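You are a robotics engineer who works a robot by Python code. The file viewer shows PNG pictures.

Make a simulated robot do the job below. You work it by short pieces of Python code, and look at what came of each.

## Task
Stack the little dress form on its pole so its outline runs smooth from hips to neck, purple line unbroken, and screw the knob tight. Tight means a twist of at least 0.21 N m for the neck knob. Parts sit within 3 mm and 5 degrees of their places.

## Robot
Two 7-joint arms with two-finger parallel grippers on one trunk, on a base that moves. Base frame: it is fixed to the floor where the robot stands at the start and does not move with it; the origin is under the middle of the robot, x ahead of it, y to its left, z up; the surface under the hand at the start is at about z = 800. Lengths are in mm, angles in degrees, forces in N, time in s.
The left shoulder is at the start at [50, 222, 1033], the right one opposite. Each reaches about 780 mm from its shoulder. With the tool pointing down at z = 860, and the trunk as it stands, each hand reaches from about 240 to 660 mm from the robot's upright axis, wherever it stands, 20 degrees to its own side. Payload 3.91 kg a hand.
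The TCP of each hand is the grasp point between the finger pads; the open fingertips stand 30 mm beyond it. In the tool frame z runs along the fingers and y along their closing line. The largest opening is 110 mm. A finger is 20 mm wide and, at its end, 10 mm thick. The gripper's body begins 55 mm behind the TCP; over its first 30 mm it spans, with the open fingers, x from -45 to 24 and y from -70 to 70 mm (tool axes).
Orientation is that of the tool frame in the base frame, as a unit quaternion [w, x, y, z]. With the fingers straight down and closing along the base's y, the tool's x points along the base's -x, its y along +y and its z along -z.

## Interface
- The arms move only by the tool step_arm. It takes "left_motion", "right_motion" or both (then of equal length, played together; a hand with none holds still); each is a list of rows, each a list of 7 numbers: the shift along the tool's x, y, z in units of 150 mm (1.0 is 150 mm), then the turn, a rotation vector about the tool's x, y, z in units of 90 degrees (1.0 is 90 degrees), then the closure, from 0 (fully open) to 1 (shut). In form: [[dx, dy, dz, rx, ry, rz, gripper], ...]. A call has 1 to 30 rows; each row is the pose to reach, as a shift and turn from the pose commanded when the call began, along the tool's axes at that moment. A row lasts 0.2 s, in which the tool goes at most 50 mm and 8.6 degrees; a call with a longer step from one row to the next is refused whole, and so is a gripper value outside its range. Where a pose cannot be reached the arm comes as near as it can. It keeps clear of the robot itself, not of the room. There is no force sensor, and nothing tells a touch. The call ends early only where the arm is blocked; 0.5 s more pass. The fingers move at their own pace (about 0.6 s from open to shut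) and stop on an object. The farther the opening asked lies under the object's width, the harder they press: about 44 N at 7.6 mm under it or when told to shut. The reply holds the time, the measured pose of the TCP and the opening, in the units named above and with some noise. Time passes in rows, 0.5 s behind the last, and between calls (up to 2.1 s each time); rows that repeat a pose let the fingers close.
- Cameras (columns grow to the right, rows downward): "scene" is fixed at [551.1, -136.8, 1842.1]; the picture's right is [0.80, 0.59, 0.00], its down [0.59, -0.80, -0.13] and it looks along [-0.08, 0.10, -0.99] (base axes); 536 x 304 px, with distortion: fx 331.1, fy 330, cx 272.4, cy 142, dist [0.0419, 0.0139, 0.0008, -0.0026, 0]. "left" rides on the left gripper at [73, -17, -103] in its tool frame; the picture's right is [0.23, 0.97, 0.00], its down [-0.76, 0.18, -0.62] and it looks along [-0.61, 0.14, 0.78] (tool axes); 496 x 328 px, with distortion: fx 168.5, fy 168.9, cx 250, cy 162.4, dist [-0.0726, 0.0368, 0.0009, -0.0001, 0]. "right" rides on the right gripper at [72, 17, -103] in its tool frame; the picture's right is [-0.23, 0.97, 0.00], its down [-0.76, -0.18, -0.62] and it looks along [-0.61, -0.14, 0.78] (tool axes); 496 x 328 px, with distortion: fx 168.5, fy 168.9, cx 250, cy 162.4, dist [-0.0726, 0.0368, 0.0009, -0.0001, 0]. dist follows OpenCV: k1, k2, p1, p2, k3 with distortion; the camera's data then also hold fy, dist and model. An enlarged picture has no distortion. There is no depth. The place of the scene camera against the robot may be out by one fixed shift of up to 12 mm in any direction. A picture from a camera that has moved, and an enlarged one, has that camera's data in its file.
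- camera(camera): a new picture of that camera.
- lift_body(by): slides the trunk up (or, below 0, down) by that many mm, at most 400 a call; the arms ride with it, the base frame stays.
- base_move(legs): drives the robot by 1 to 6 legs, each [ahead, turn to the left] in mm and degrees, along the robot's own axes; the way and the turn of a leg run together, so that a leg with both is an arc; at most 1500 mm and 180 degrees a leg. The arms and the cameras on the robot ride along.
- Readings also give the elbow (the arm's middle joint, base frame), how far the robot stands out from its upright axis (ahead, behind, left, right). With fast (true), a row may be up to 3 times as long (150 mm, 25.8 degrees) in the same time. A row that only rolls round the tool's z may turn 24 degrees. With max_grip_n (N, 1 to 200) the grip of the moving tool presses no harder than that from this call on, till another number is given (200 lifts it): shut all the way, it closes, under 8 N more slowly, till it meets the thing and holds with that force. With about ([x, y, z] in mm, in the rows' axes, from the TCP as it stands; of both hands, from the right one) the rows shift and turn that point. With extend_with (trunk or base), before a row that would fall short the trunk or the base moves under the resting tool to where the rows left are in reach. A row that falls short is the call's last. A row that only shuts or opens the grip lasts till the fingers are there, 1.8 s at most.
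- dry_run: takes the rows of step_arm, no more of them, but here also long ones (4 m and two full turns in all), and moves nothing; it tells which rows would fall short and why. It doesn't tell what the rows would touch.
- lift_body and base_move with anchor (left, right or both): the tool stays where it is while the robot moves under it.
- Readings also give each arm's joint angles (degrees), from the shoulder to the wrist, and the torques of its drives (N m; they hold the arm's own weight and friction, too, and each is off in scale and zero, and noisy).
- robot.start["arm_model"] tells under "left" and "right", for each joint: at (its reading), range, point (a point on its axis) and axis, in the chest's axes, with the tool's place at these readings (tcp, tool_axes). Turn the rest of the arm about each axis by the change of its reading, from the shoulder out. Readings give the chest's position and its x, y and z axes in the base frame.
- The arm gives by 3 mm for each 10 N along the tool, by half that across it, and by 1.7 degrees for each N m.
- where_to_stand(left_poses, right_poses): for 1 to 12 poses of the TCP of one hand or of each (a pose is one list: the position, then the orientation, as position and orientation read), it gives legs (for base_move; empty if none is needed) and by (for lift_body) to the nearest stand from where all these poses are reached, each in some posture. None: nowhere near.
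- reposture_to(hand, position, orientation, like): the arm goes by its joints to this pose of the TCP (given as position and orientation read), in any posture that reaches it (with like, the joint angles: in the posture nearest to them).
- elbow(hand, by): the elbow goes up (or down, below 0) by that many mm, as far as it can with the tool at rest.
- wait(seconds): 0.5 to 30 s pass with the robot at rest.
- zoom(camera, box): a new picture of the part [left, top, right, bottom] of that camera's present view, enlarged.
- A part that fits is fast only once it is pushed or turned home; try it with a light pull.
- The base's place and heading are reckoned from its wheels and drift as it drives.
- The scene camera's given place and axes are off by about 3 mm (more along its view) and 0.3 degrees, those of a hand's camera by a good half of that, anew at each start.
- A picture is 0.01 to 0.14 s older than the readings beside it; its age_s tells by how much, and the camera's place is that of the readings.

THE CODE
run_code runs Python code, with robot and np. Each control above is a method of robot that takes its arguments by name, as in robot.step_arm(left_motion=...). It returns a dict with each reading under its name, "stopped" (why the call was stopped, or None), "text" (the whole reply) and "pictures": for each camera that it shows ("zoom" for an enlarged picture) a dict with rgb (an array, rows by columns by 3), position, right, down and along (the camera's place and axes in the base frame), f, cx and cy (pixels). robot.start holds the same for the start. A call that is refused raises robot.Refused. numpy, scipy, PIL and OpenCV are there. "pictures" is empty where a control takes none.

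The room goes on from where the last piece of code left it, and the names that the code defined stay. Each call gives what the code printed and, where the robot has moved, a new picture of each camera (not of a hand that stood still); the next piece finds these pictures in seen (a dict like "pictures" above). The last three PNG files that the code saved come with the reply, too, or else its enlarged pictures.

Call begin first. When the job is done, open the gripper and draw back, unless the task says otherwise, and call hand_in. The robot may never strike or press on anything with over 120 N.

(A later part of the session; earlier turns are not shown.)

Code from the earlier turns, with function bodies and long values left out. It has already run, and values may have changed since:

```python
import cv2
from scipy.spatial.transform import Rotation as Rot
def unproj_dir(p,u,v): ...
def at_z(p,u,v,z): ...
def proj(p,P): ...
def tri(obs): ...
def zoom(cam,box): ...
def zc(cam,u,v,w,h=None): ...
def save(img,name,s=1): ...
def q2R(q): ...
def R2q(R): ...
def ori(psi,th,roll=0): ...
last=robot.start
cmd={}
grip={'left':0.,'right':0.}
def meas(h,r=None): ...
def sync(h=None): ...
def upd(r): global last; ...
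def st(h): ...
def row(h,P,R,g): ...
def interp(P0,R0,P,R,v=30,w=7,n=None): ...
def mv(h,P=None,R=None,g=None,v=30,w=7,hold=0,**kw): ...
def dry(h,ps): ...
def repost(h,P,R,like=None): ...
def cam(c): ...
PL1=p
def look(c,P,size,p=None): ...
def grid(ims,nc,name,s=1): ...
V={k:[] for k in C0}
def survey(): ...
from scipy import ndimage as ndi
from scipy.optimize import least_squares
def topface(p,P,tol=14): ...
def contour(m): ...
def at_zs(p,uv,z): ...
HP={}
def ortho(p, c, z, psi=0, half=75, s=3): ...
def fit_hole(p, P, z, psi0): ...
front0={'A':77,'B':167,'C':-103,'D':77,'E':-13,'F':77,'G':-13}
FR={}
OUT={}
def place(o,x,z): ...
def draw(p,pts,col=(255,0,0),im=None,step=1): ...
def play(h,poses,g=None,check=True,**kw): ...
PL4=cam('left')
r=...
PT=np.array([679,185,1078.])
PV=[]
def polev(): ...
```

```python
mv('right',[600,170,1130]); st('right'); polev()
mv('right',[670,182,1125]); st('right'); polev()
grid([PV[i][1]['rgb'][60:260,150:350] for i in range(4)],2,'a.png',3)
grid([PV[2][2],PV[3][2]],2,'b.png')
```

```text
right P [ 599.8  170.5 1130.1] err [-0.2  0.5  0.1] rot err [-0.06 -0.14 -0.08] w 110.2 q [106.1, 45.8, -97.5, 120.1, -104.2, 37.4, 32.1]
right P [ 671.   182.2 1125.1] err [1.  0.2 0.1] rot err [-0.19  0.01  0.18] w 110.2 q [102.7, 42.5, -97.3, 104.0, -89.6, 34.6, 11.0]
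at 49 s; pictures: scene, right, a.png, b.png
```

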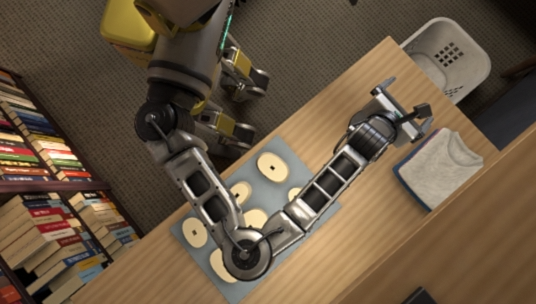

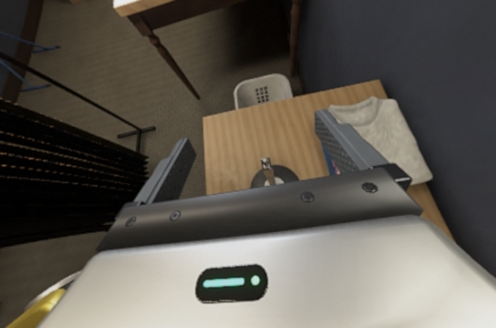

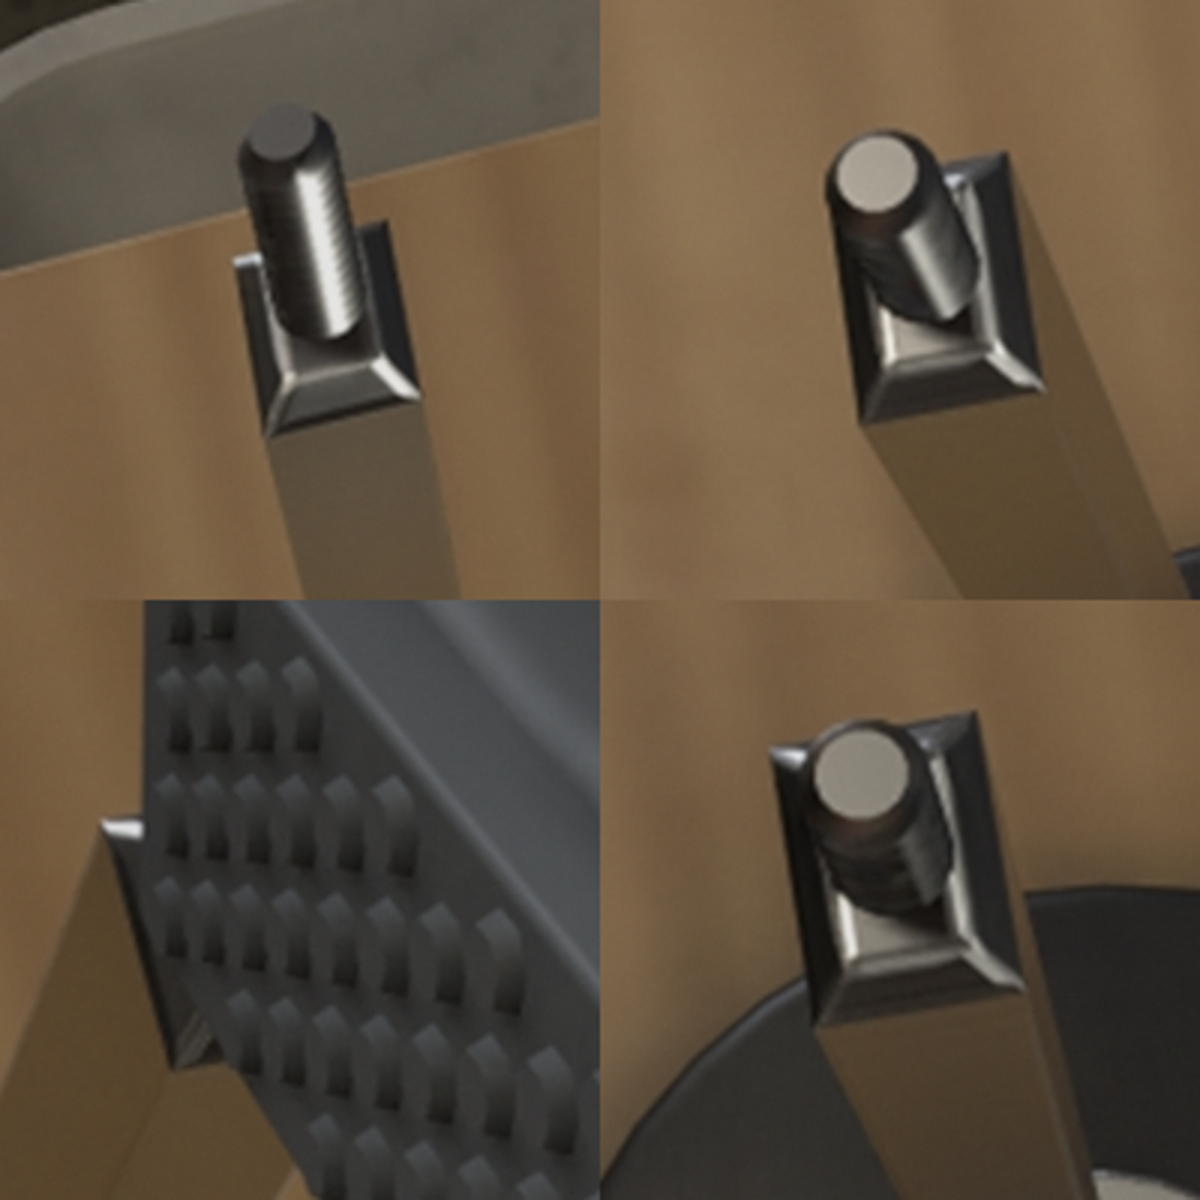

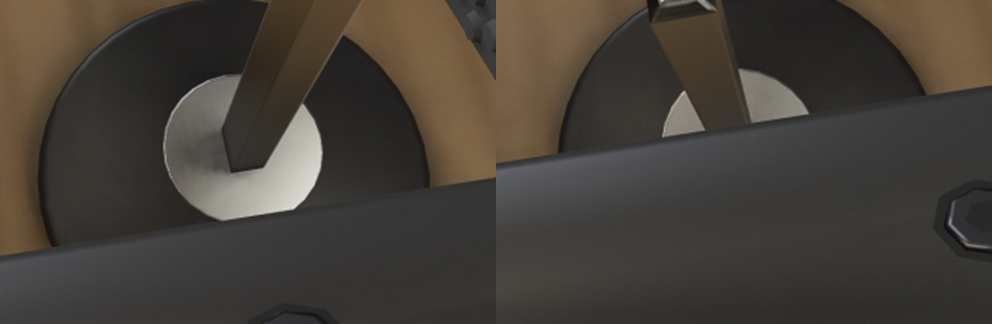

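```python
def g3(i,u,v): return (PV[i][1],(u-600*(i%2)+.5)/3-.5+150,(v-600*(i//2)+.5)/3-.5+60)
tip=tri([g3(0,281,132),g3(1,876,174),g3(3,861,772)]);print(tip)
cn={'nl':[g3(0,267,440),g3(1,862,425),g3(2,173,1072),g3(3,816,1028)],'nr':[g3(0,421,400),g3(1,1045,391),g3(3,1026,991)],'fr':[g3(0,387,219),g3(1,1007,151),g3(3,976,710)],'fl':[g3(0,233,257),g3(2,102,821),g3(3,770,746)]}
for k,o in cn.items(): print(k,tri(o))
zc_=np.mean([tri(o)[0][2] for o in cn.values()])
for i,ks in [(0,[0,0,0,0]),(3,[3,2,2,2])]:
    Q=np.array([at_z(*cn[k][j],zc_) for k,j in zip(cn,ks)])
    L=(Q[3]-Q[0]+Q[2]-Q[1])/2; W=(Q[1]-Q[0]+Q[2]-Q[3])/2
    print(Q.mean(0),np.linalg.norm(L),np.linalg.norm(W),np.degrees(np.arctan2(L[1],L[0])),np.degrees(np.arctan2(W[1],W[0])))
print('collar',tri([(PV[0][2],742.5-496,145),(PV[1][2],742-496,469-324),(PV[2][2],243,148)]))
```

```text
(array([ 680.71327718,  187.78920255, 1080.55627335]), [array([-2.2,  1.2]), array([-3.1, -0.7]), array([ 6.5, -0.4])])
nl (array([ 674.24515156,  182.6580644 , 1063.05303695]), [array([-3. ,  4.8]), array([-3.5,  1.2]), array([ 4. , -5.7]), array([ 4.5, -0.9])])
nr (array([ 684.04255764,  180.04809708, 1064.41710417]), [array([-2.1,  1.1]), array([-2.9, -0.3]), array([ 6.1, -0.7])])
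fr (array([ 687.07039965,  193.38506176, 1064.71388724]), [array([-2. ,  1.2]), array([-3. , -0.5]), array([ 6.1, -0.6])])
fl (array([ 676.95318593,  195.9677868 , 1063.90178828]), [array([-4.1,  4.7]), array([ 3.7, -5.8]), array([2.3, 0.6])])
[ 681.28968891  188.3682978  1064.02145416] 14.124083421247702 9.849548581066335 77.5279441632108 -13.279928611813283
[ 679.96761184  188.23658382 1064.02145416] 13.892771137837343 9.866949902469155 77.31392626589938 -13.036054418147906
collar (array([680.6034385 , 189.02628971, 853.5522126 ]), [array([-1.3,  2.1]), array([-0.7,  0.5]), array([ 2.1, -2.6])])
at 49 s; pictures: none, as the robot has not moved
```

```python
POLE=np.array([680.5,188.3]); PPSI=77.1
mv('right',[620,20,1140])
mv('right',[600,-60,1080],ori(77,0))
# table height views
TV=[]
p=cam('right'); TV.append(look('right',[590,40,808],200,p))
mv('right',[580,-200,1020],ori(-10,0)); st('right')
def meas_slice(k,P,z,psi,size=200):
    p=look('right',[P[0],P[1],z],size); x,o=fit_hole(p,[P[0],P[1],z],z,psi); return p,x,o
MV=[]
p,x,o=meas_slice('E',FR['E'],840,FR['E'][2]); print(x.round(1)); MV.append((p,x))
mv('right',[559,-278,960],ori(-102,0)); st('right')
p,x,o=meas_slice('E',FR['E'],840,FR['E'][2]); print(x.round(1)); MV.append((p,x))
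print(tri([(p,*proj(p,[x[0],x[1],840])[0]) for p,x in MV]))
grid([m[0] for m in MV],2,'a.png')
```

```text
right P [ 579.6 -200.1 1019.1] err [-0.4 -0.1 -0.9] rot err [-0.01 -0.11 -0.21] w 110.2 q [108.4, 92.7, -102.3, 130.5, -86.7, 94.9, 70.6]
[ 566.  -273.7  -11.5    5.3    7.3]
right P [ 559.9 -277.6  958.5] err [ 0.9  0.4 -1.5] rot err [ 0.16 -0.02 -0.25] w 110.2 q [110.0, 110.7, -113.7, 129.9, -98.3, 90.7, 145.2]
[ 562.5 -276.   -11.1    5.3    7.3]
(array([ 563.79182165, -274.40725727,  833.84369416]), [array([-0.5,  1.1]), array([-1.1, -0.4])])
at 59 s; pictures: scene, right, a.png
```

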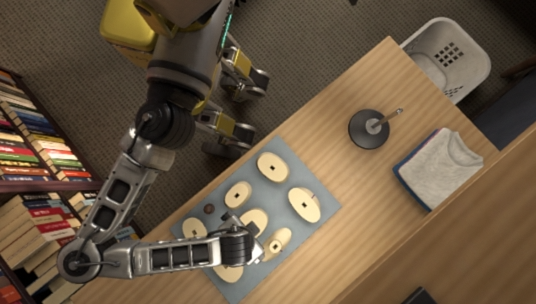

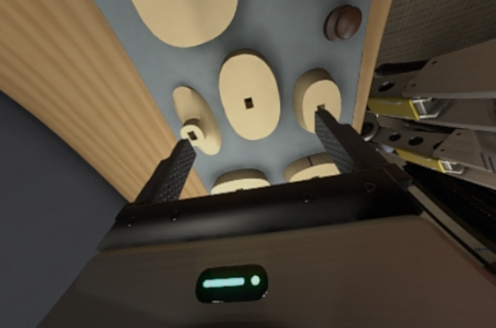

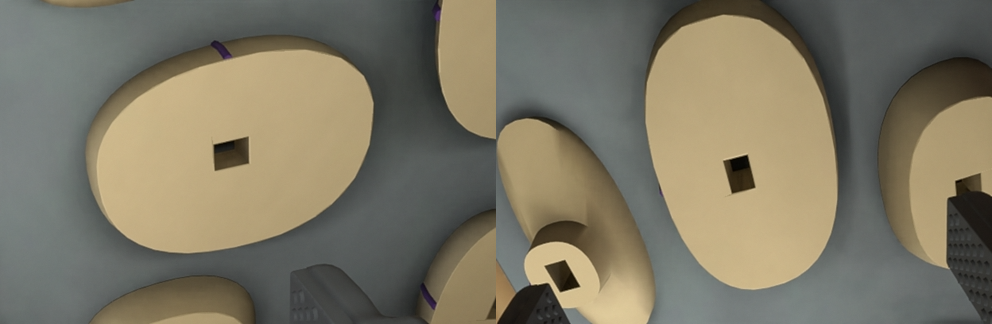

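```python
CAL=[]
def calview():
    r=robot.camera(camera='right'); p=r['pictures']['right']
    for k in 'ABCDEFG':
        z=840 if k!='G' else 854
        P=[FR[k][0]+4,FR[k][1]+3,z]
        u,v=proj(p,P)[0]
        if not(20<u<476 and 15<v<185): continue
        q=look('right',P,200,p)
        if q is None: continue
        try:
            x,o=fit_hole(q,P,z,FR[k][2])
            if abs(2*x[3]-10.6)<.6 and abs(2*x[4]-14.6)<.7 and np.linalg.norm(x[:2]-P[:2])<10:
                CAL.append((nview[0],k,{a:b for a,b in q.items() if a!='rgb'},proj(q,[x[0],x[1],z])[0],meas('right')[1]))
        except Exception as e: pass
    print(nview[0],[c[1] for c in CAL if c[0]==nview[0]]); nview[0]+=1
nview=[0]
calview()
for P,ps,th in [([560,-300,960],-90,20),([600,-250,960],-45,10),([560,-200,950],0,10),([620,-260,970],0,35),([560,-250,950],45,10),([560,-330,950],77,0),([560,-300,950],77,35),([600,-180,950],77,55),([590,-120,940],77,20),([560,-200,950],130,0),([520,-250,960],175,0)]:
    try:
        mv('right',P,ori(ps,th)); calview()
    except RuntimeError as e: print('skip',P,ps,th)
st('right')
```

```text
0 ['E']
1 ['A', 'B', 'D', 'E']
2 ['A', 'B', 'E', 'G']
3 ['B', 'D', 'E', 'F']
4 ['G']
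5 ['B', 'C', 'E', 'G']
6 ['B', 'D', 'E']
7 ['B', 'C', 'E', 'G']
8 ['F']
9 ['F']
10 ['A', 'B', 'E', 'F', 'G']
11 ['A', 'B', 'C', 'G']
right P [ 518.  -252.3  958.8] err [-2.  -2.3 -1.2] rot err [0.12 0.11 0.3 ] w 110.2 q [96.5, 111.7, -102.4, 140.5, -96.4, 87.8, -123.7]
at 77 s; pictures: scene, right, 217_zoom.png, 218_zoom.png, 219_zoom.png
```

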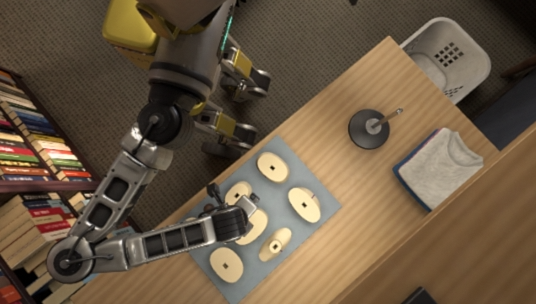

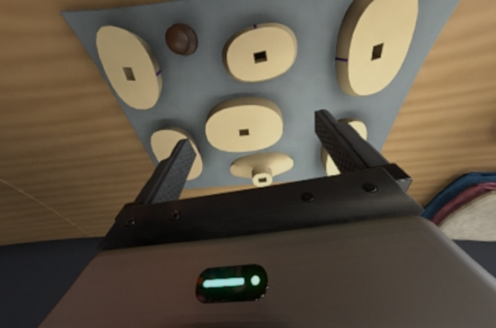

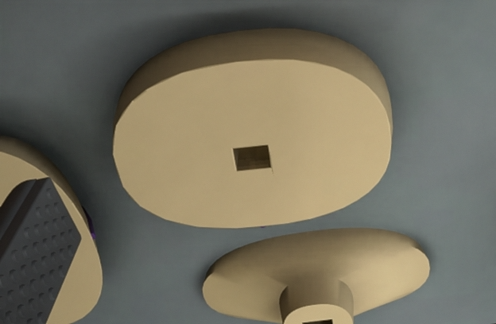

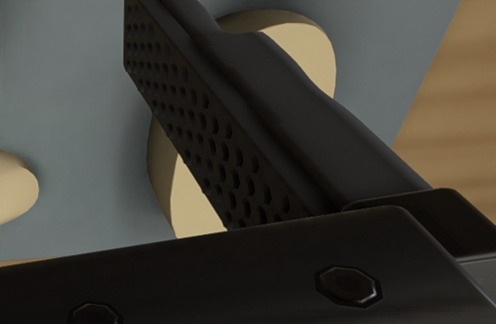

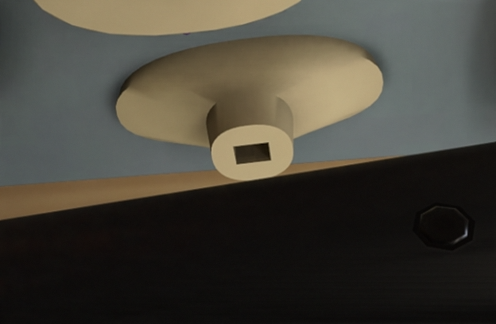

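```python
def corr(p,d,extra=None):
    # d: shift (camera axes) and small turn (camera axes)
    q=dict(p); M=np.stack([p['right'],p['down'],p['along']],1)
    q['position']=np.array(p['position'])+M@d[:3]
    M2=M@Rot.from_rotvec(np.radians(d[3:6])).as_matrix()
    if extra is not None:
        q['position']=q['position']+extra[:3]; M2=Rot.from_rotvec(np.radians(extra[3:])).as_matrix()@M2
    q['right'],q['down'],q['along']=M2.T
    return q
KS='ABCDEFG'; nv=nview[0]
def res(x):
    d=x[:6]; X=x[6:27].reshape(7,3); ex=x[27:].reshape(nv,6); r=[]
    for i,k,p,uv,R in CAL:
        r+=list((proj(corr(p,d,ex[i]),X[KS.index(k)])[0]-uv)/0.4)
    r+=list(d[:3]/2)+list(d[3:]/.2)+list(ex[:,:3].ravel()/.6)+list(ex[:,3:].ravel()/.1)
    return r
x0=np.r_[np.zeros(6),np.array([HP[k]+[4,3,0] for k in KS]).ravel(),np.zeros(6*nv)]
s=least_squares(res,x0,loss='soft_l1'); cov=np.linalg.inv(s.jac.T@s.jac)
print(s.cost,len(CAL)); print(s.x[:6].round(2),np.sqrt(np.diag(cov))[:6].round(2))
print(s.x[6:27].reshape(7,3).round(1)); print(s.x[27:].reshape(nv,6).round(2))
```

```text
10.545749481207 36
[-0.85  0.33  0.7  -0.09  0.13 -0.11] [0.46 0.58 0.8  0.1  0.1  0.13]
[[ 441.5 -384.2  836.7]
 [ 475.4 -224.9  836.9]
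 [ 510.7  -94.6  836.9]
 [ 572.9 -403.   837.7]
 [ 563.4 -275.1  837.1]
 [ 653.5 -126.1  837. ]
 [ 654.8 -271.9  851.2]]
[[-0.26 -0.47 -0.16 -0.05  0.03  0.  ]
 [-1.08  0.36 -0.24  0.05  0.09 -0.07]
 [ 1.12  0.49  1.12  0.07 -0.03  0.03]
 [-0.31 -0.13  0.11 -0.02  0.02  0.01]
 [-0.01 -0.23 -0.01 -0.03  0.   -0.  ]
 [-0.04  0.35 -0.34  0.06 -0.01 -0.03]
 [ 0.03  0.12  0.1   0.01 -0.    0.01]
 [ 0.17  0.26 -0.61 -0.01 -0.03  0.02]
 [ 0.04 -0.01  0.   -0.   -0.   -0.  ]
 [ 0.12  0.18 -0.    0.02 -0.01  0.01]
 [ 0.32 -0.54 -0.08 -0.06  0.01  0.06]
 [-0.08 -0.54  0.7  -0.04 -0.03 -0.06]]
at 77 s; pictures: none, as the robot has not moved
```

```python
DC={'right':s.x[:6].copy(),'left':np.zeros(6),'scene':np.zeros(6)}
HX={k:s.x[6:27].reshape(7,3)[i].copy() for i,k in enumerate(KS)}
def zoom(c,box): return corr(robot.zoom(camera=c,box=[float(b) for b in box])['pictures']['zoom'],DC[c])
def cam(c): return corr(robot.camera(camera=c)['pictures'][c],DC[c])
STG=np.array([590,45.])
mv('right',[560,-130,960],ori(130,0)); T1=look('right',[*STG,805],260); M1=look('right',[748,-60,807],100)
mv('right',[590,-60,960],ori(77,40)); T2=look('right',[*STG,805],260); M2=look('right',[748,-60,807],100)
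mv('right',[560,30,950],ori(30,20)); T3=look('right',[*STG,805],260); M3=look('right',[748,-60,807],100)
grid([t for t in [T1,T2,T3,M1,M2,M3] if t],3,'a.png')
```

```text
at 83 s; pictures: scene, right, a.png
```

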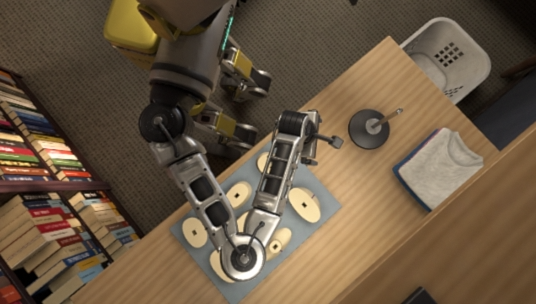

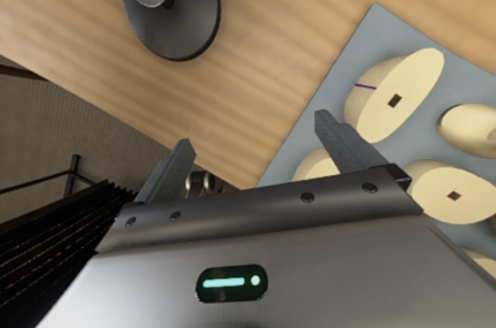

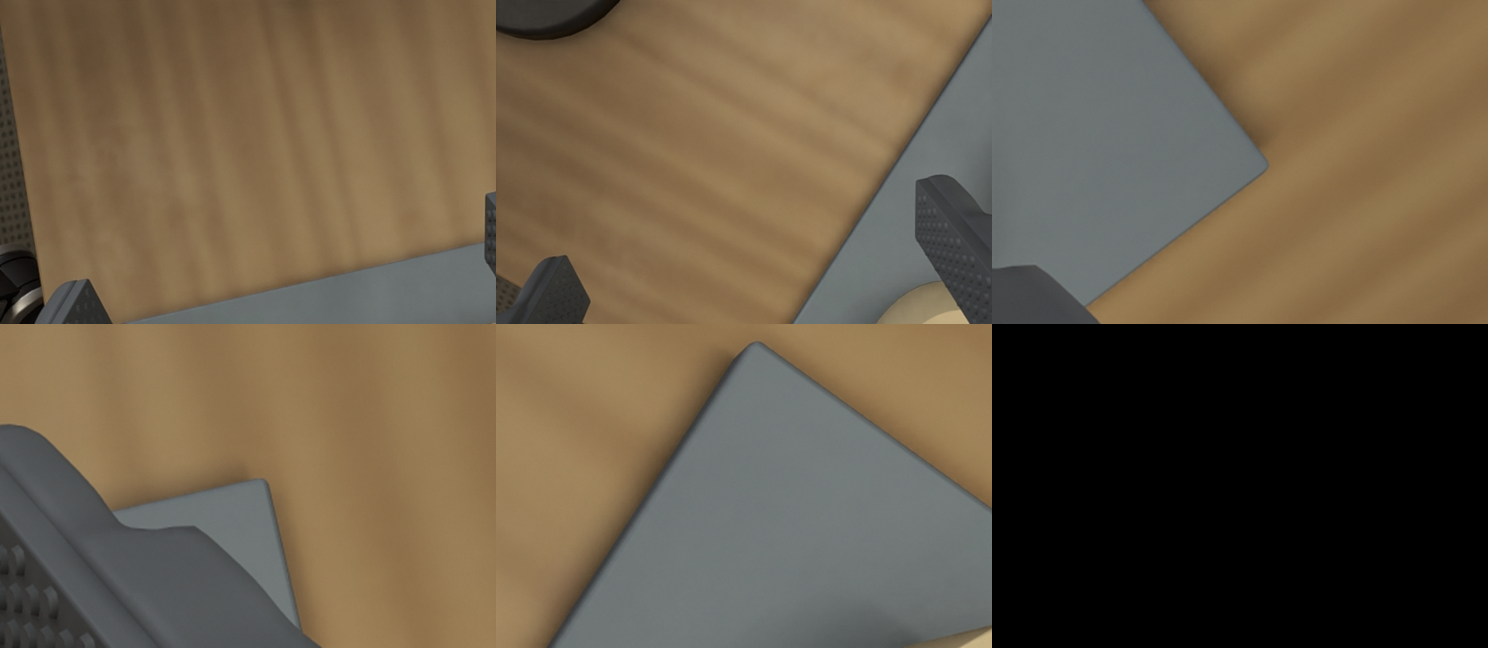

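```python
print(tri([(M1,1270-992,165),(M2,268,477-324),(M3,757-496,339-324)]))
def G(w): return float(np.clip(1-w/110,0,1))
def dirv(a): return np.array([np.cos(np.radians(a)),np.sin(np.radians(a))])
def yawmove(h,P,psi0,psi1,th=0,v=30,w=7.5):
    P0=cmd[h][0]; P=np.array(P,float)
    n=max(1,int(np.ceil(max(np.linalg.norm(P-P0)/v,abs(psi1-psi0)/w))))
    ps=[(P0+(P-P0)*i/n,ori(psi0+(psi1-psi0)*i/n,th)) for i in range(1,n+1)]
    for i in range(0,n,20): play(h,ps[i:i+20])
def settle(h,P,R,tol=0.8,it=2):
    # shift the command until the reading matches
    for i in range(it):
        Pm,Rm=meas(h); e=np.array(P)-Pm; er=Rot.from_matrix(R@Rm.T)
        if np.linalg.norm(e)<tol and np.degrees(er.magnitude())<.3: break
        Pc,Rc=cmd[h]; play(h,[(Pc+e,er.as_matrix()@Rc)]*2)
        cmd[h]=(Pc,Rc)
    return meas(h)
mv('right',[570,-100,950],ori(30,0))
c=HX['E'][:2]-3*dirv(-11.5)
yawmove('right',[*c,930],30,-101.5)
mv('right',[*c,885],g=G(90),hold=2); st('right')
p,x,o=meas_slice('E',HX['E'],837,-11.5,170); print(x.round(1),HX['E']); save(p['rgb'],'a.png')
```

```text
(array([749.33677583, -59.03478207, 812.30647434]), [array([-4.9,  4.7]), array([-4.6, -3.3]), array([ 0.8, -3. ])])
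right P [ 560.1 -275.1  884.4] err [-0.3 -0.6 -0.6] rot err [-0.07  0.09 -0.02] w 89.9 q [85.0, 104.7, -106.8, 127.1, -102.4, 72.3, 148.1]
[ 563.6 -274.   -11.3    5.4    7.4] [ 563.38459376 -275.12603623  837.09273284]
at 90 s; pictures: scene, right, a.png
```

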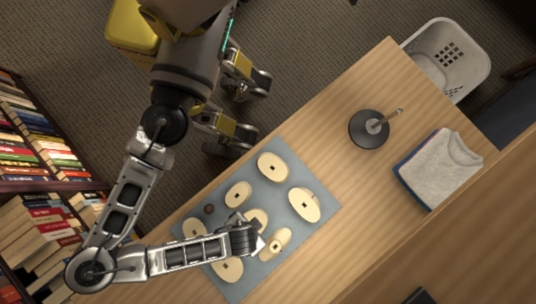

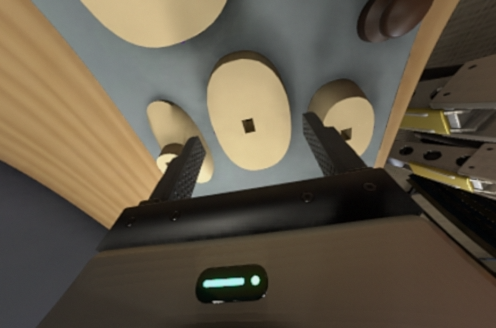

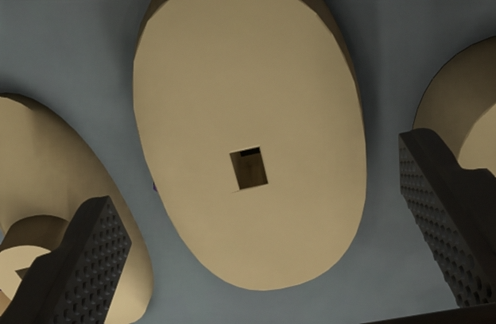

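```python
ims=[]
for k,a,i in [('C','E',1),('B','C',0)]:
    p=V[k][i]; x,o=fit_hole(p,HP[k],840,front0[k])
    im=cv2.resize(p['rgb'],None,fx=3,fy=3,interpolation=cv2.INTER_CUBIC)
    for t,col in [(26,(255,0,0)),(28,(0,255,0)),(30,(0,128,255))]:
        for u,v in proj(p,place(OUT[a],x,840-t)[::4]): cv2.circle(im,(int(round(u*3+1)),int(round(v*3+1))),1,col,-1)
    ims.append(im)
save(ims[0][50:950,350:1100],'a.png'); save(ims[1][200:750,400:1100],'b.png')
```

```text
at 90 s; pictures: a.png, b.png
```

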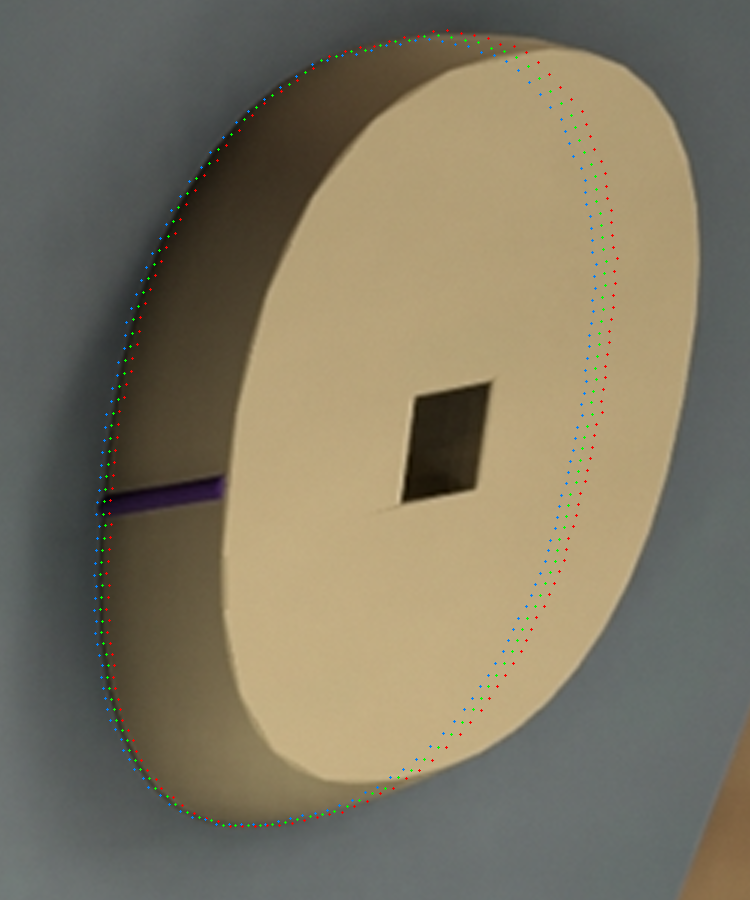

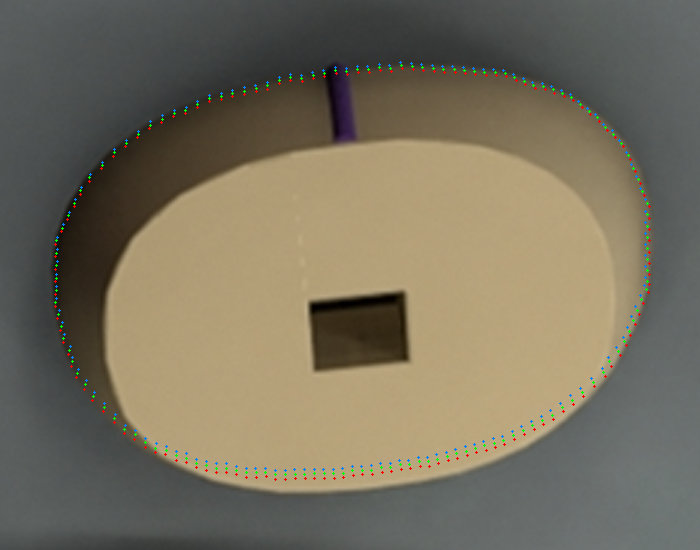

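```python
def close(h,N):
    r=play(h,[cmd[h]]*7,g=1.0,max_grip_n=N,check=False); st(h); print(last[h+'_joint torques'])
mv('right',[*c,843],v=12); st('right')
close('right',20)
p,x,o=meas_slice('E',HX['E'],837,-11.5,170); print(x.round(1)); E1=p
mv('right',[*c,900],v=15); st('right')
E2=look('right',[*HX['E'][:2],894],170)
grid([E1,E2],2,'a.png')
```

```text
right P [ 561.  -274.6  843.1] err [ 0.6 -0.1  0.1] rot err [-0.06  0.25 -0.02] w 89.9 q [80.8, 100.6, -112.1, 123.7, -107.0, 63.6, 150.6]
right P [ 560.8 -274.7  843. ] err [ 0.4 -0.2  0. ] rot err [-0.14  0.18  0.14] w 80.1 q [80.8, 100.6, -112.1, 123.6, -106.9, 63.6, 150.6]
[2.71, 1.95, 4.22, 1.75, -0.04, 0.07, 0.1]
[ 563.1 -275.   -11.2    5.4    7.4]
right P [ 560.3 -274.8  900.5] err [-0.1 -0.3  0.5] rot err [-0.14  0.18  0.14] w 80.1 q [85.0, 105.9, -102.7, 128.4, -100.0, 75.6, 147.5]
at 95 s; pictures: scene, right, a.png
```

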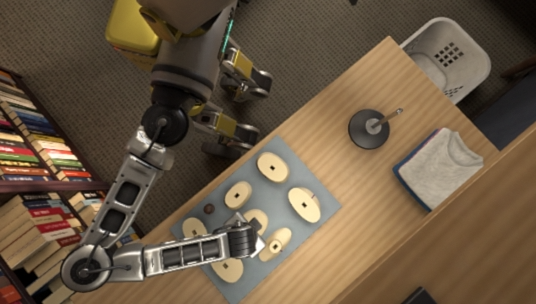

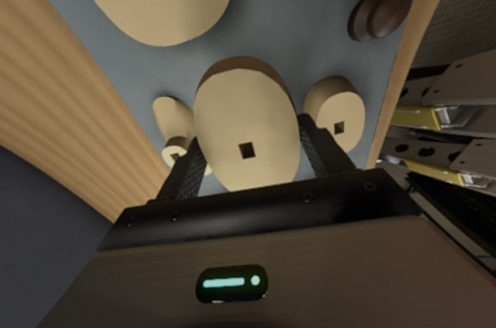

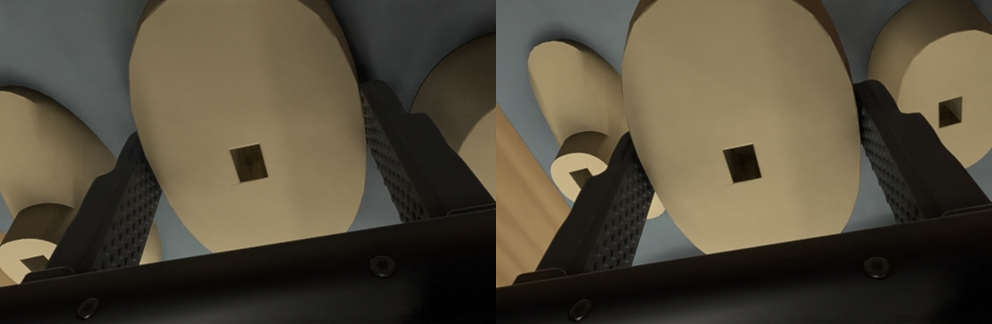

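```python
mv('right',[*c,930])
yawmove('right',[*STG,930],-101.5,77.1)
mv('right',[*STG,848],v=20); st('right')
for z in (844,842,840.5,839.5,838.5):
    mv('right',[*STG,z],hold=1); print(z,meas('right')[0],last['right_joint torques'])
```

```text
SHORT clock: 103.1
left_position: [465.4, 336.8, 1201.2]
left_orientation: [-0.001, 0.981, -0.196, 0.003]
left_width: 110.0
left_joint angles: [136.3, 40.8, -108.0, 98.4, -54.5, 98.6, 9.9]
left_joint torques: [9.77, -1.27, 4.26, -2.78, 0.01, -0.01, 0.1]
left_elbow: [218.8, 474.5, 1333.7]
right_position: [591.0, 44.8, 861.4]
right_orientation: [0.003, 0.781, 0.625, -0.003]
right_width: 29.1
right_joint angles: [82.8, 38.0, -103.7, 107.2, -100.9, 75.1, 16.4]
right_joint torques: [2.1, -0.78, -1.78, -0.54, -0.47, -1.31, 0.08]
right_elbow: [592.7, -232.8, 1130.6]
right joints allow a turn about the tool
Traceback (most recent call last):
  File "code31", line 4, in <module>
    mv('right',[*STG,848],v=20); st('right')
    ~~^^^^^^^^^^^^^^^^^^^^^^^^^
  File "code4", line 49, in mv
    return play(h,ps,g,**kw)
  File "code15", line 13, in play
    print('SHORT',r['text'][:600]); sync(h); raise RuntimeError('short')
                                             ^^^^^^^^^^^^^^^^^^^^^^^^^^^
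RuntimeError: short
at 103 s; pictures: scene, right
```

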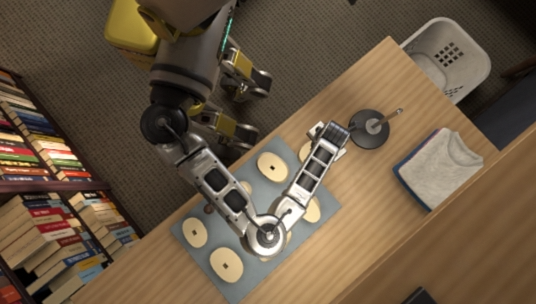

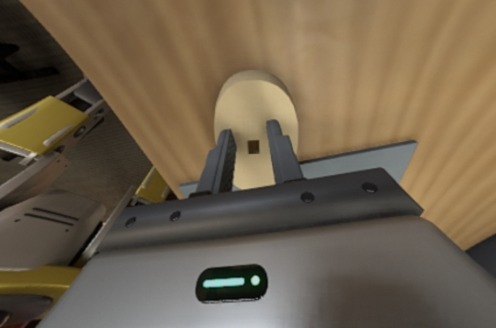

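```python
print(last['text'][600:])
# the commanded pose may still be the old aim: go straight up in the tool's own axes
r=upd(robot.step_arm(right_motion=[[0,0,-20/150,0,0,0,G(29)],[0,0,-45/150,0,0,0,G(29)],[0,0,-70/150,0,0,0,G(29)],[0,0,-70/150,0,0,0,0],[0,0,-70/150,0,0,0,0]]))
grip['right']=0.; sync('right'); st('right')
p,x,o=meas_slice('E',[588,35],834.5,167,200); print(x.round(1))
for q in (E1,E2): print(q['f'],q['cx'],q['cy'])
save(p['rgb'],'a.png')
```

```text
's z of: [160.0, -190.0]
trunk travel left (down, up): [-410.0, 72.0]
robot x, y, heading: [170.3, 23.6, 22.4]
stands out: [483.0, 293.0, 472.0, 454.0]
chest position: [167.8, 17.4, 1167.2]
chest axes: [[0.9246, 0.3809, 0.0024], [-0.3809, 0.9246, -0.0004], [-0.0024, -0.0006, 1.0]]
right P [590.3  43.2 917.7] err [0. 0. 0.] rot err [0. 0. 0.] w 109.3 q [88.8, 40.2, -100.4, 111.5, -95.1, 80.1, 17.0]
[566.7  19.1 196.3  10.3   8.6]
368.9 255.2 189.3
372.2 252.7 190.0
at 107 s; pictures: scene, right, a.png
```

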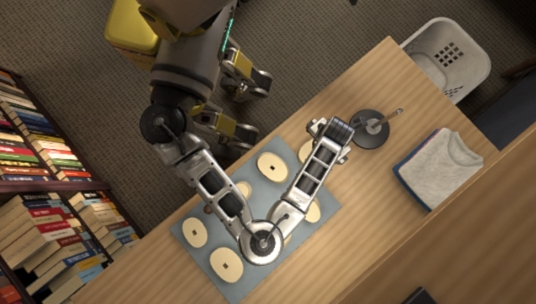

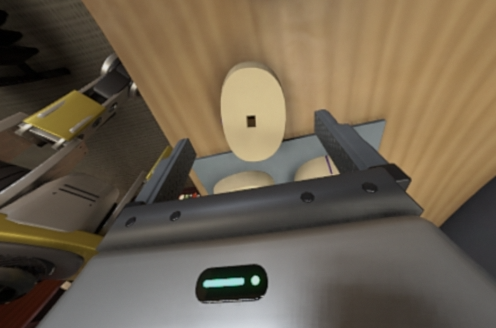

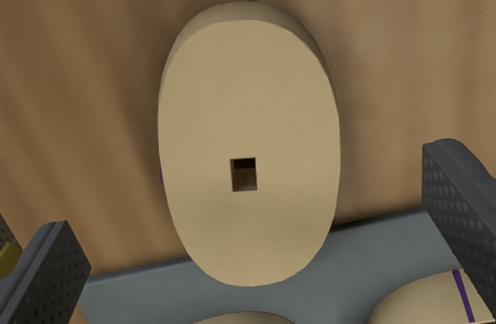

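```python
def topface(p,P,tol=45,gth=2.2):
    im=cv2.GaussianBlur(p['rgb'].astype(np.float32),(0,0),0.8); g=im.mean(2)
    ring=proj(p,[np.array(P)+[12.5*np.cos(a),12.5*np.sin(a),0] for a in np.arange(0,6.28,.15)])
    vals=ndi.map_coordinates(g,[ring[:,1],ring[:,0]],order=1)
    gr=np.hypot(ndi.sobel(g,0),ndi.sobel(g,1))/8
    m=ndi.binary_opening((abs(g-np.median(vals))<tol)&(gr<gth),iterations=1)
    lab,n=ndi.label(m)
    l=ndi.map_coordinates(lab,[ring[:,1],ring[:,0]],order=0); l=np.bincount(l[l>0]).argmax()
    m=lab==l
    full=ndi.binary_fill_holes(m); holes,n=ndi.label(ndi.binary_opening(full&~m,iterations=3))
    if n==0: return full,None
    hl=np.argmax(np.bincount(holes.ravel())[1:])+1
    return full,holes==hl
print(at_z(p,244,174,834.5))
x,o=fit_hole(p,at_z(p,244,174,834.5),834.5,167); print(x.round(2))
print('mat edge',at_z(p,100,279,808).round(0),at_z(p,420,209,808).round(0))
im=draw(p,place(OUT['E'],x,834.5),step=3); save(im,'a.png',2)
print(last['chest position'])
```

```text
[585.15206578  32.35599357 834.5       ]
[584.77  32.2  158.22   5.33   7.45]
mat edge [479.  -1. 808.] [653. -36. 808.]
[169.9, 18.2, 1168.8]
at 107 s; pictures: a.png
```

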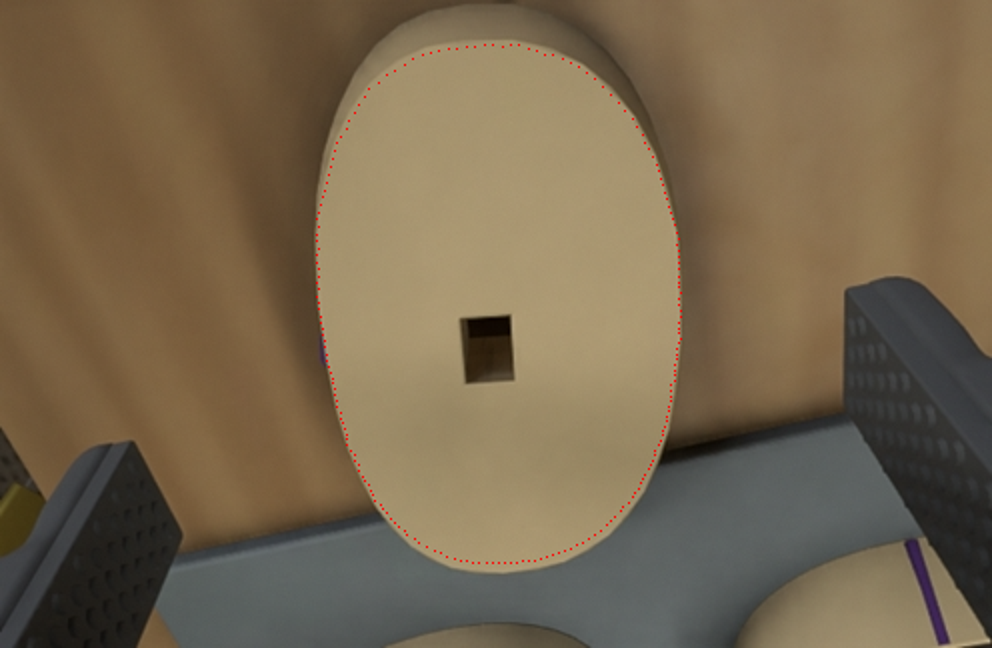

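```python
xE=x.copy(); c=xE[:2]-3*dirv(xE[2])
mv('right',[*c,900],ori(xE[2]-90,0),g=G(95)); mv('right',[*c,842],v=15); st('right')
close('right',20)
BOX=[170,70,330,176]
def inhand(P,z,psi):
    p=zoom('right',BOX); x,o=fit_hole(p,P,z,psi); return p,x
def holepix(p,P,z,psi):
    x,o=fit_hole(p,P,z,psi); uv=proj(p,[x[0],x[1],z])[0]; return ((uv-[p['cx'],p['cy']])/p['f']*130).round(2),x[2:].round(2)
H=[]
p=zoom('right',BOX); H.append(p); print(holepix(p,xE,835.5,xE[2]))
mv('right',[*c,848],v=6)
for i in range(6):
    p=zoom('right',BOX); H.append(p); print(last['clock'],last['right_width'],holepix(p,xE,841.5,xE[2]))
    upd(robot.wait(seconds=2))
grid([H[0],H[1],H[3],H[6]],2,'a.png')
```

```text
right P [588.1  33.7 842.2] err [0.5 2.6 0.2] rot err [ 0.22  0.29 -0.24] w 96.3 q [79.8, 40.4, -104.3, 108.3, -104.3, 72.7, 25.4]
right P [588.2  33.5 841.9] err [ 0.6  2.4 -0.1] rot err [ 0.19  0.13 -0.24] w 80.1 q [79.8, 40.4, -104.3, 108.3, -104.3, 72.7, 25.4]
[11.13, 0.73, 5.13, 1.72, -0.06, 0.06, 0.11]
(array([-1.93, -9.17]), array([158.17,   5.23,   7.43]))
112.0 80.1 (array([-1.92, -9.18]), array([158.25,   5.28,   7.52]))
114.0 80.1 (array([-1.93, -9.18]), array([158.21,   5.28,   7.51]))
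116.0 80.1 (array([-1.93, -9.18]), array([158.25,   5.28,   7.51]))
118.0 80.1 (array([-1.93, -9.18]), array([158.25,   5.28,   7.51]))
120.0 80.1 (array([-1.92, -9.17]), array([158.2 ,   5.28,   7.51]))
122.0 80.1 (array([-1.93, -9.18]), array([158.18,   5.28,   7.51]))
at 124 s; pictures: scene, right, a.png
```

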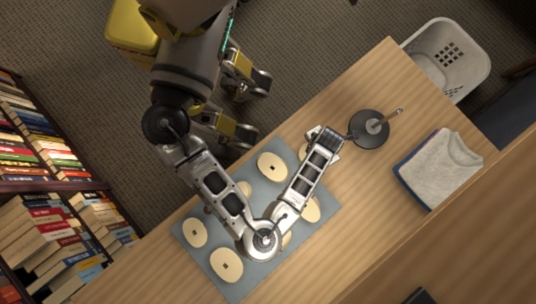

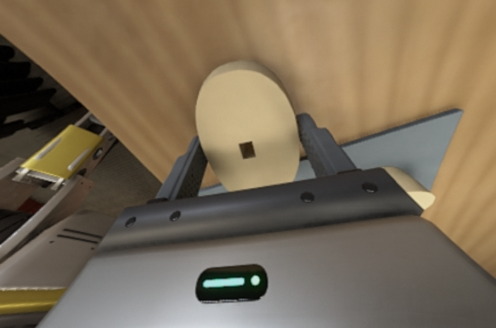

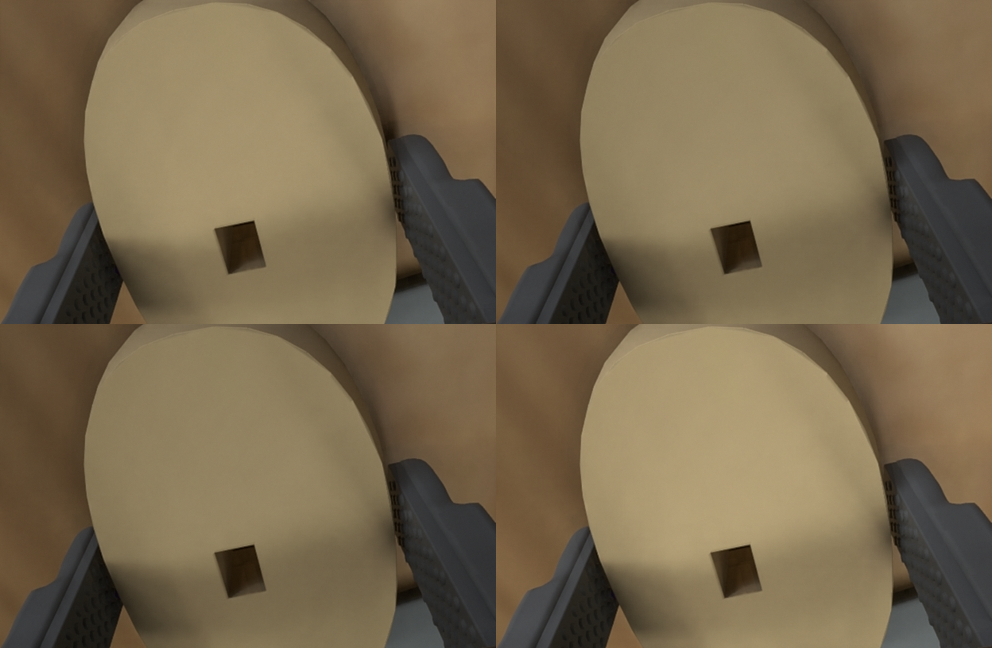

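```python
held={'left':None,'right':None}
_play=play
def play(h,poses,g=None,check=True,**kw):
    if g is not None and g<1: held[h]=None
    for i in range(0,len(poses),30):
        r=_play(h,poses[i:i+30],g,check,**kw)
        if held[h] is not None and abs(last[h+'_width']-held[h])>2.5:
            print('WIDTH CHANGED',held[h],last[h+'_width']); st(h); held[h]=None; raise RuntimeError('slip')
    return r
def close(h,N):
    held[h]=None
    r=play(h,[cmd[h]]*7,g=1.0,max_grip_n=N,check=False); st(h); held[h]=last[h+'_width']
sync('right'); close('right',35)
STG=np.array([594,57.])
mv('right',[*STG,850],ori(77.1,0),v=10,w=3); st('right')
for z in (844,842,841,840,839,838):
    mv('right',[*STG,z],hold=1); p=zoom('right',BOX); print(z,meas('right')[0],last['right_joint torques'],holepix(p,STG,z-6.5,167))
    if meas('right')[0][2]-z>1.5: break
```

```text
right P [587.5  33.1 848.1] err [-0.1  0.   0.1] rot err [0.03 0.16 0.  ] w 80.0 q [80.4, 40.6, -103.9, 108.8, -103.7, 73.3, 25.4]
right P [593.8  56.5 849.9] err [-0.2 -0.5 -0.1] rot err [ 0.04  0.32 -0.01] w 80.0 q [80.8, 36.0, -103.3, 104.3, -102.0, 73.9, 16.2]
844 [594.1  54.9 845. ] [11.87, -0.03, 5.33, 1.25, 0.02, 0.03, 0.05] (array([-1.93, -9.17]), array([167.2 ,   5.28,   7.54]))
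842 [592.4  55.7 842.3] [11.36, 0.31, 5.38, 1.17, -0.14, -0.04, 0.03] (array([-1.92, -9.17]), array([167.11,   5.35,   7.63]))
841 [594.   56.4 842.1] [11.27, 1.1, 5.09, 1.88, -0.07, 0.02, 0.07] (array([-1.93, -9.17]), array([167.2 ,   5.32,   7.57]))
840 [594.   56.4 841.9] [10.61, 1.0, 4.86, 1.59, -0.09, -0.04, 0.08] (array([-1.93, -9.16]), array([167.12,   5.31,   7.54]))
at 129 s; pictures: scene, right, 300_zoom.png, 303_zoom.png, 306_zoom.png
```

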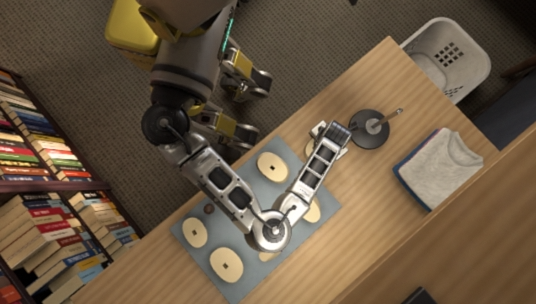

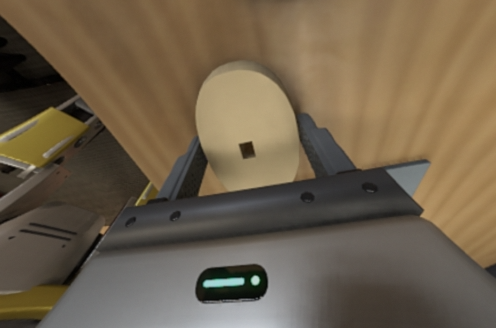

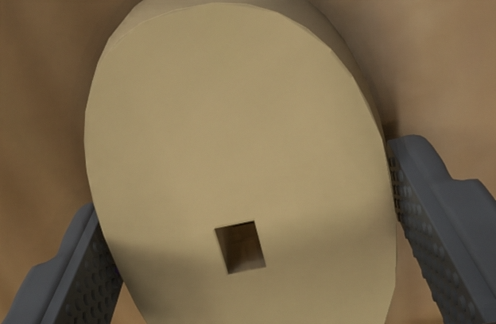

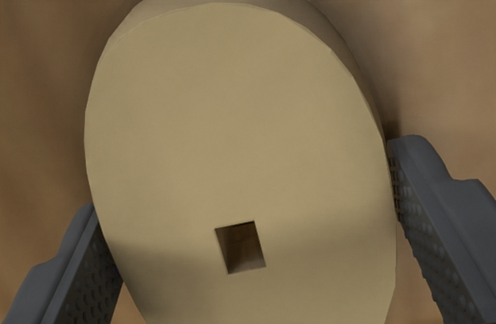

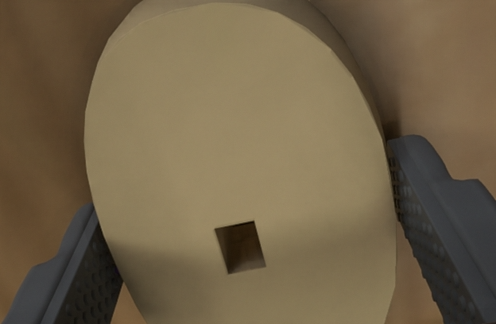

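```python
mv('right',[*STG,841.5]); mv('right',g=G(104),hold=3)
mv('right',[*STG,900],v=20)
hE=[*(STG+3*dirv(167)),835]
pa,xa,oa=meas_slice('E',hE,835,167,200); print(xa.round(2))
mv('right',[*(STG-30*dirv(77)),905],ori(77.1,55)); st('right')
pb,xb,ob=meas_slice('E',hE,835,167,220); print(xb.round(2))
print(tri([(p,*proj(p,[x[0],x[1],835])[0]) for p,x in [(pa,xa),(pb,xb)]]))
grid([pa,pb],2,'a.png')
```

```text
[591.87  56.03 167.65   5.18   7.07]
right P [587.4  27.6 905.3] err [ 0.1 -0.2  0.3] rot err [ 0.02 -0.08 -0.14] w 104.0 q [63.7, 72.7, -95.9, 127.1, -130.1, 16.3, 16.1]
[590.1   51.52 167.38   5.19   7.08]
(array([590.29492208,  53.63977505, 828.93753327]), [array([-0.7,  0.2]), array([ 0.7, -0. ])])
at 134 s; pictures: scene, right, a.png
```

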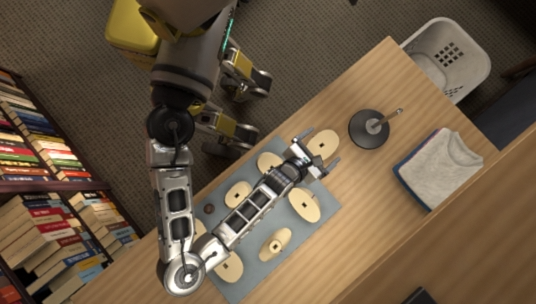

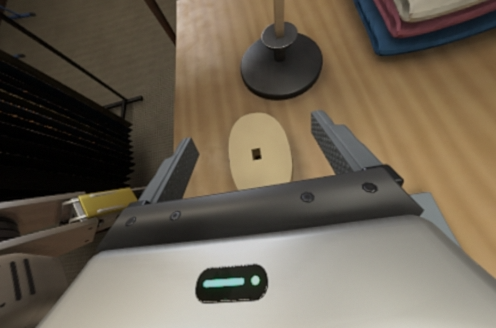

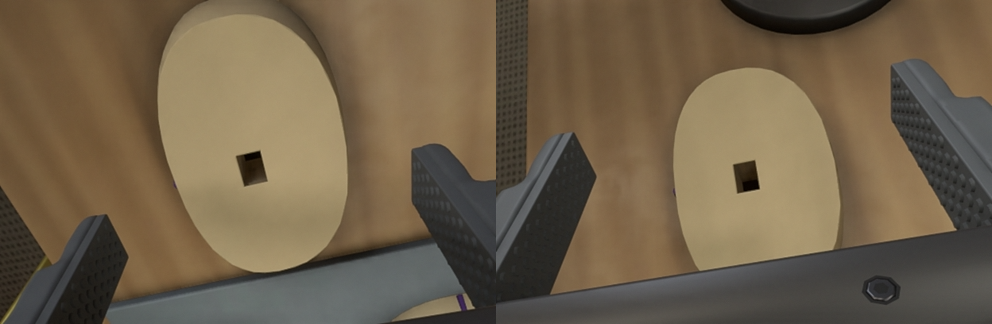

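```python
sync('left'); st('left')
PLo=np.array([*(POLE+190*dirv(150)),1050.])
print(PLo)
P0,R0=cmd['left']
n=20
for psi,th in [(150,-50),(160,-50),(145,-55)]:
    ps=[(P0+(np.array([500,300,1130])-P0)*i/n,ori(-22.6+(psi-360+22.6)*i/n,0)) for i in range(1,n+1)]
    ps+=interp(ps[-1][0],ps[-1][1],PLo,ori(psi,th),n=8)
    print(psi,th); dry('left',ps)
```

```text
left P [ 468.5  336.4 1200.8] err [0. 0. 0.] rot err [0. 0. 0.] w 110.0 q [136.3, 40.8, -107.9, 98.3, -54.5, 98.7, 9.9]
[ 515.95517328  283.3        1050.        ]
150 -50
left hand would fall short: row 24, 25, 26, 27, 28 (row 24: joint 3, 7 at its end (1 is at the shoulder); short by 6.0 mm and 3.0 degrees; another posture of the arm reaches the last pose; with extend_with the robot looks for a place from which the rows are in reach)
160 -50
every row is in reach
145 -55
left hand would fall short: row 27, 28 (row 27: joint 3, 7 at its end (1 is at the shoulder); short by 7.0 mm and 4.0 degrees; another posture of the arm reaches the last pose; with extend_with the robot looks for a place from which the rows are in reach)
at 134 s; pictures: scene
```

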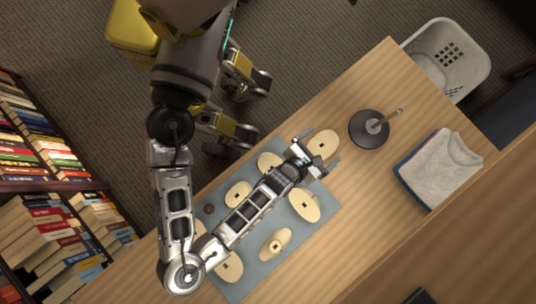

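```python
PLo=np.array([505,270,1050.]);psi,th=162,-50
ps=[(P0+(np.array([490,300,1130])-P0)*i/24,ori(-22.6+(psi-360+22.6)*i/24,0)) for i in range(1,25)]
play('left',ps); mv('left',PLo,ori(psi,th)); st('left'); print(last['left_elbow'])
pl=cam('left'); save(np.rot90(pl['rgb'],2),'a.png',2)
```

```text
left P [ 504.9  270.1 1048.8] err [-0.1  0.1 -1.2] rot err [-0.07  0.05  0.18] w 110.0 q [90.6, 61.8, -90.6, 138.6, -125.4, 51.8, -130.5]
[182.8, 539.3, 1173.5]
at 141 s; pictures: scene, left, a.png
```

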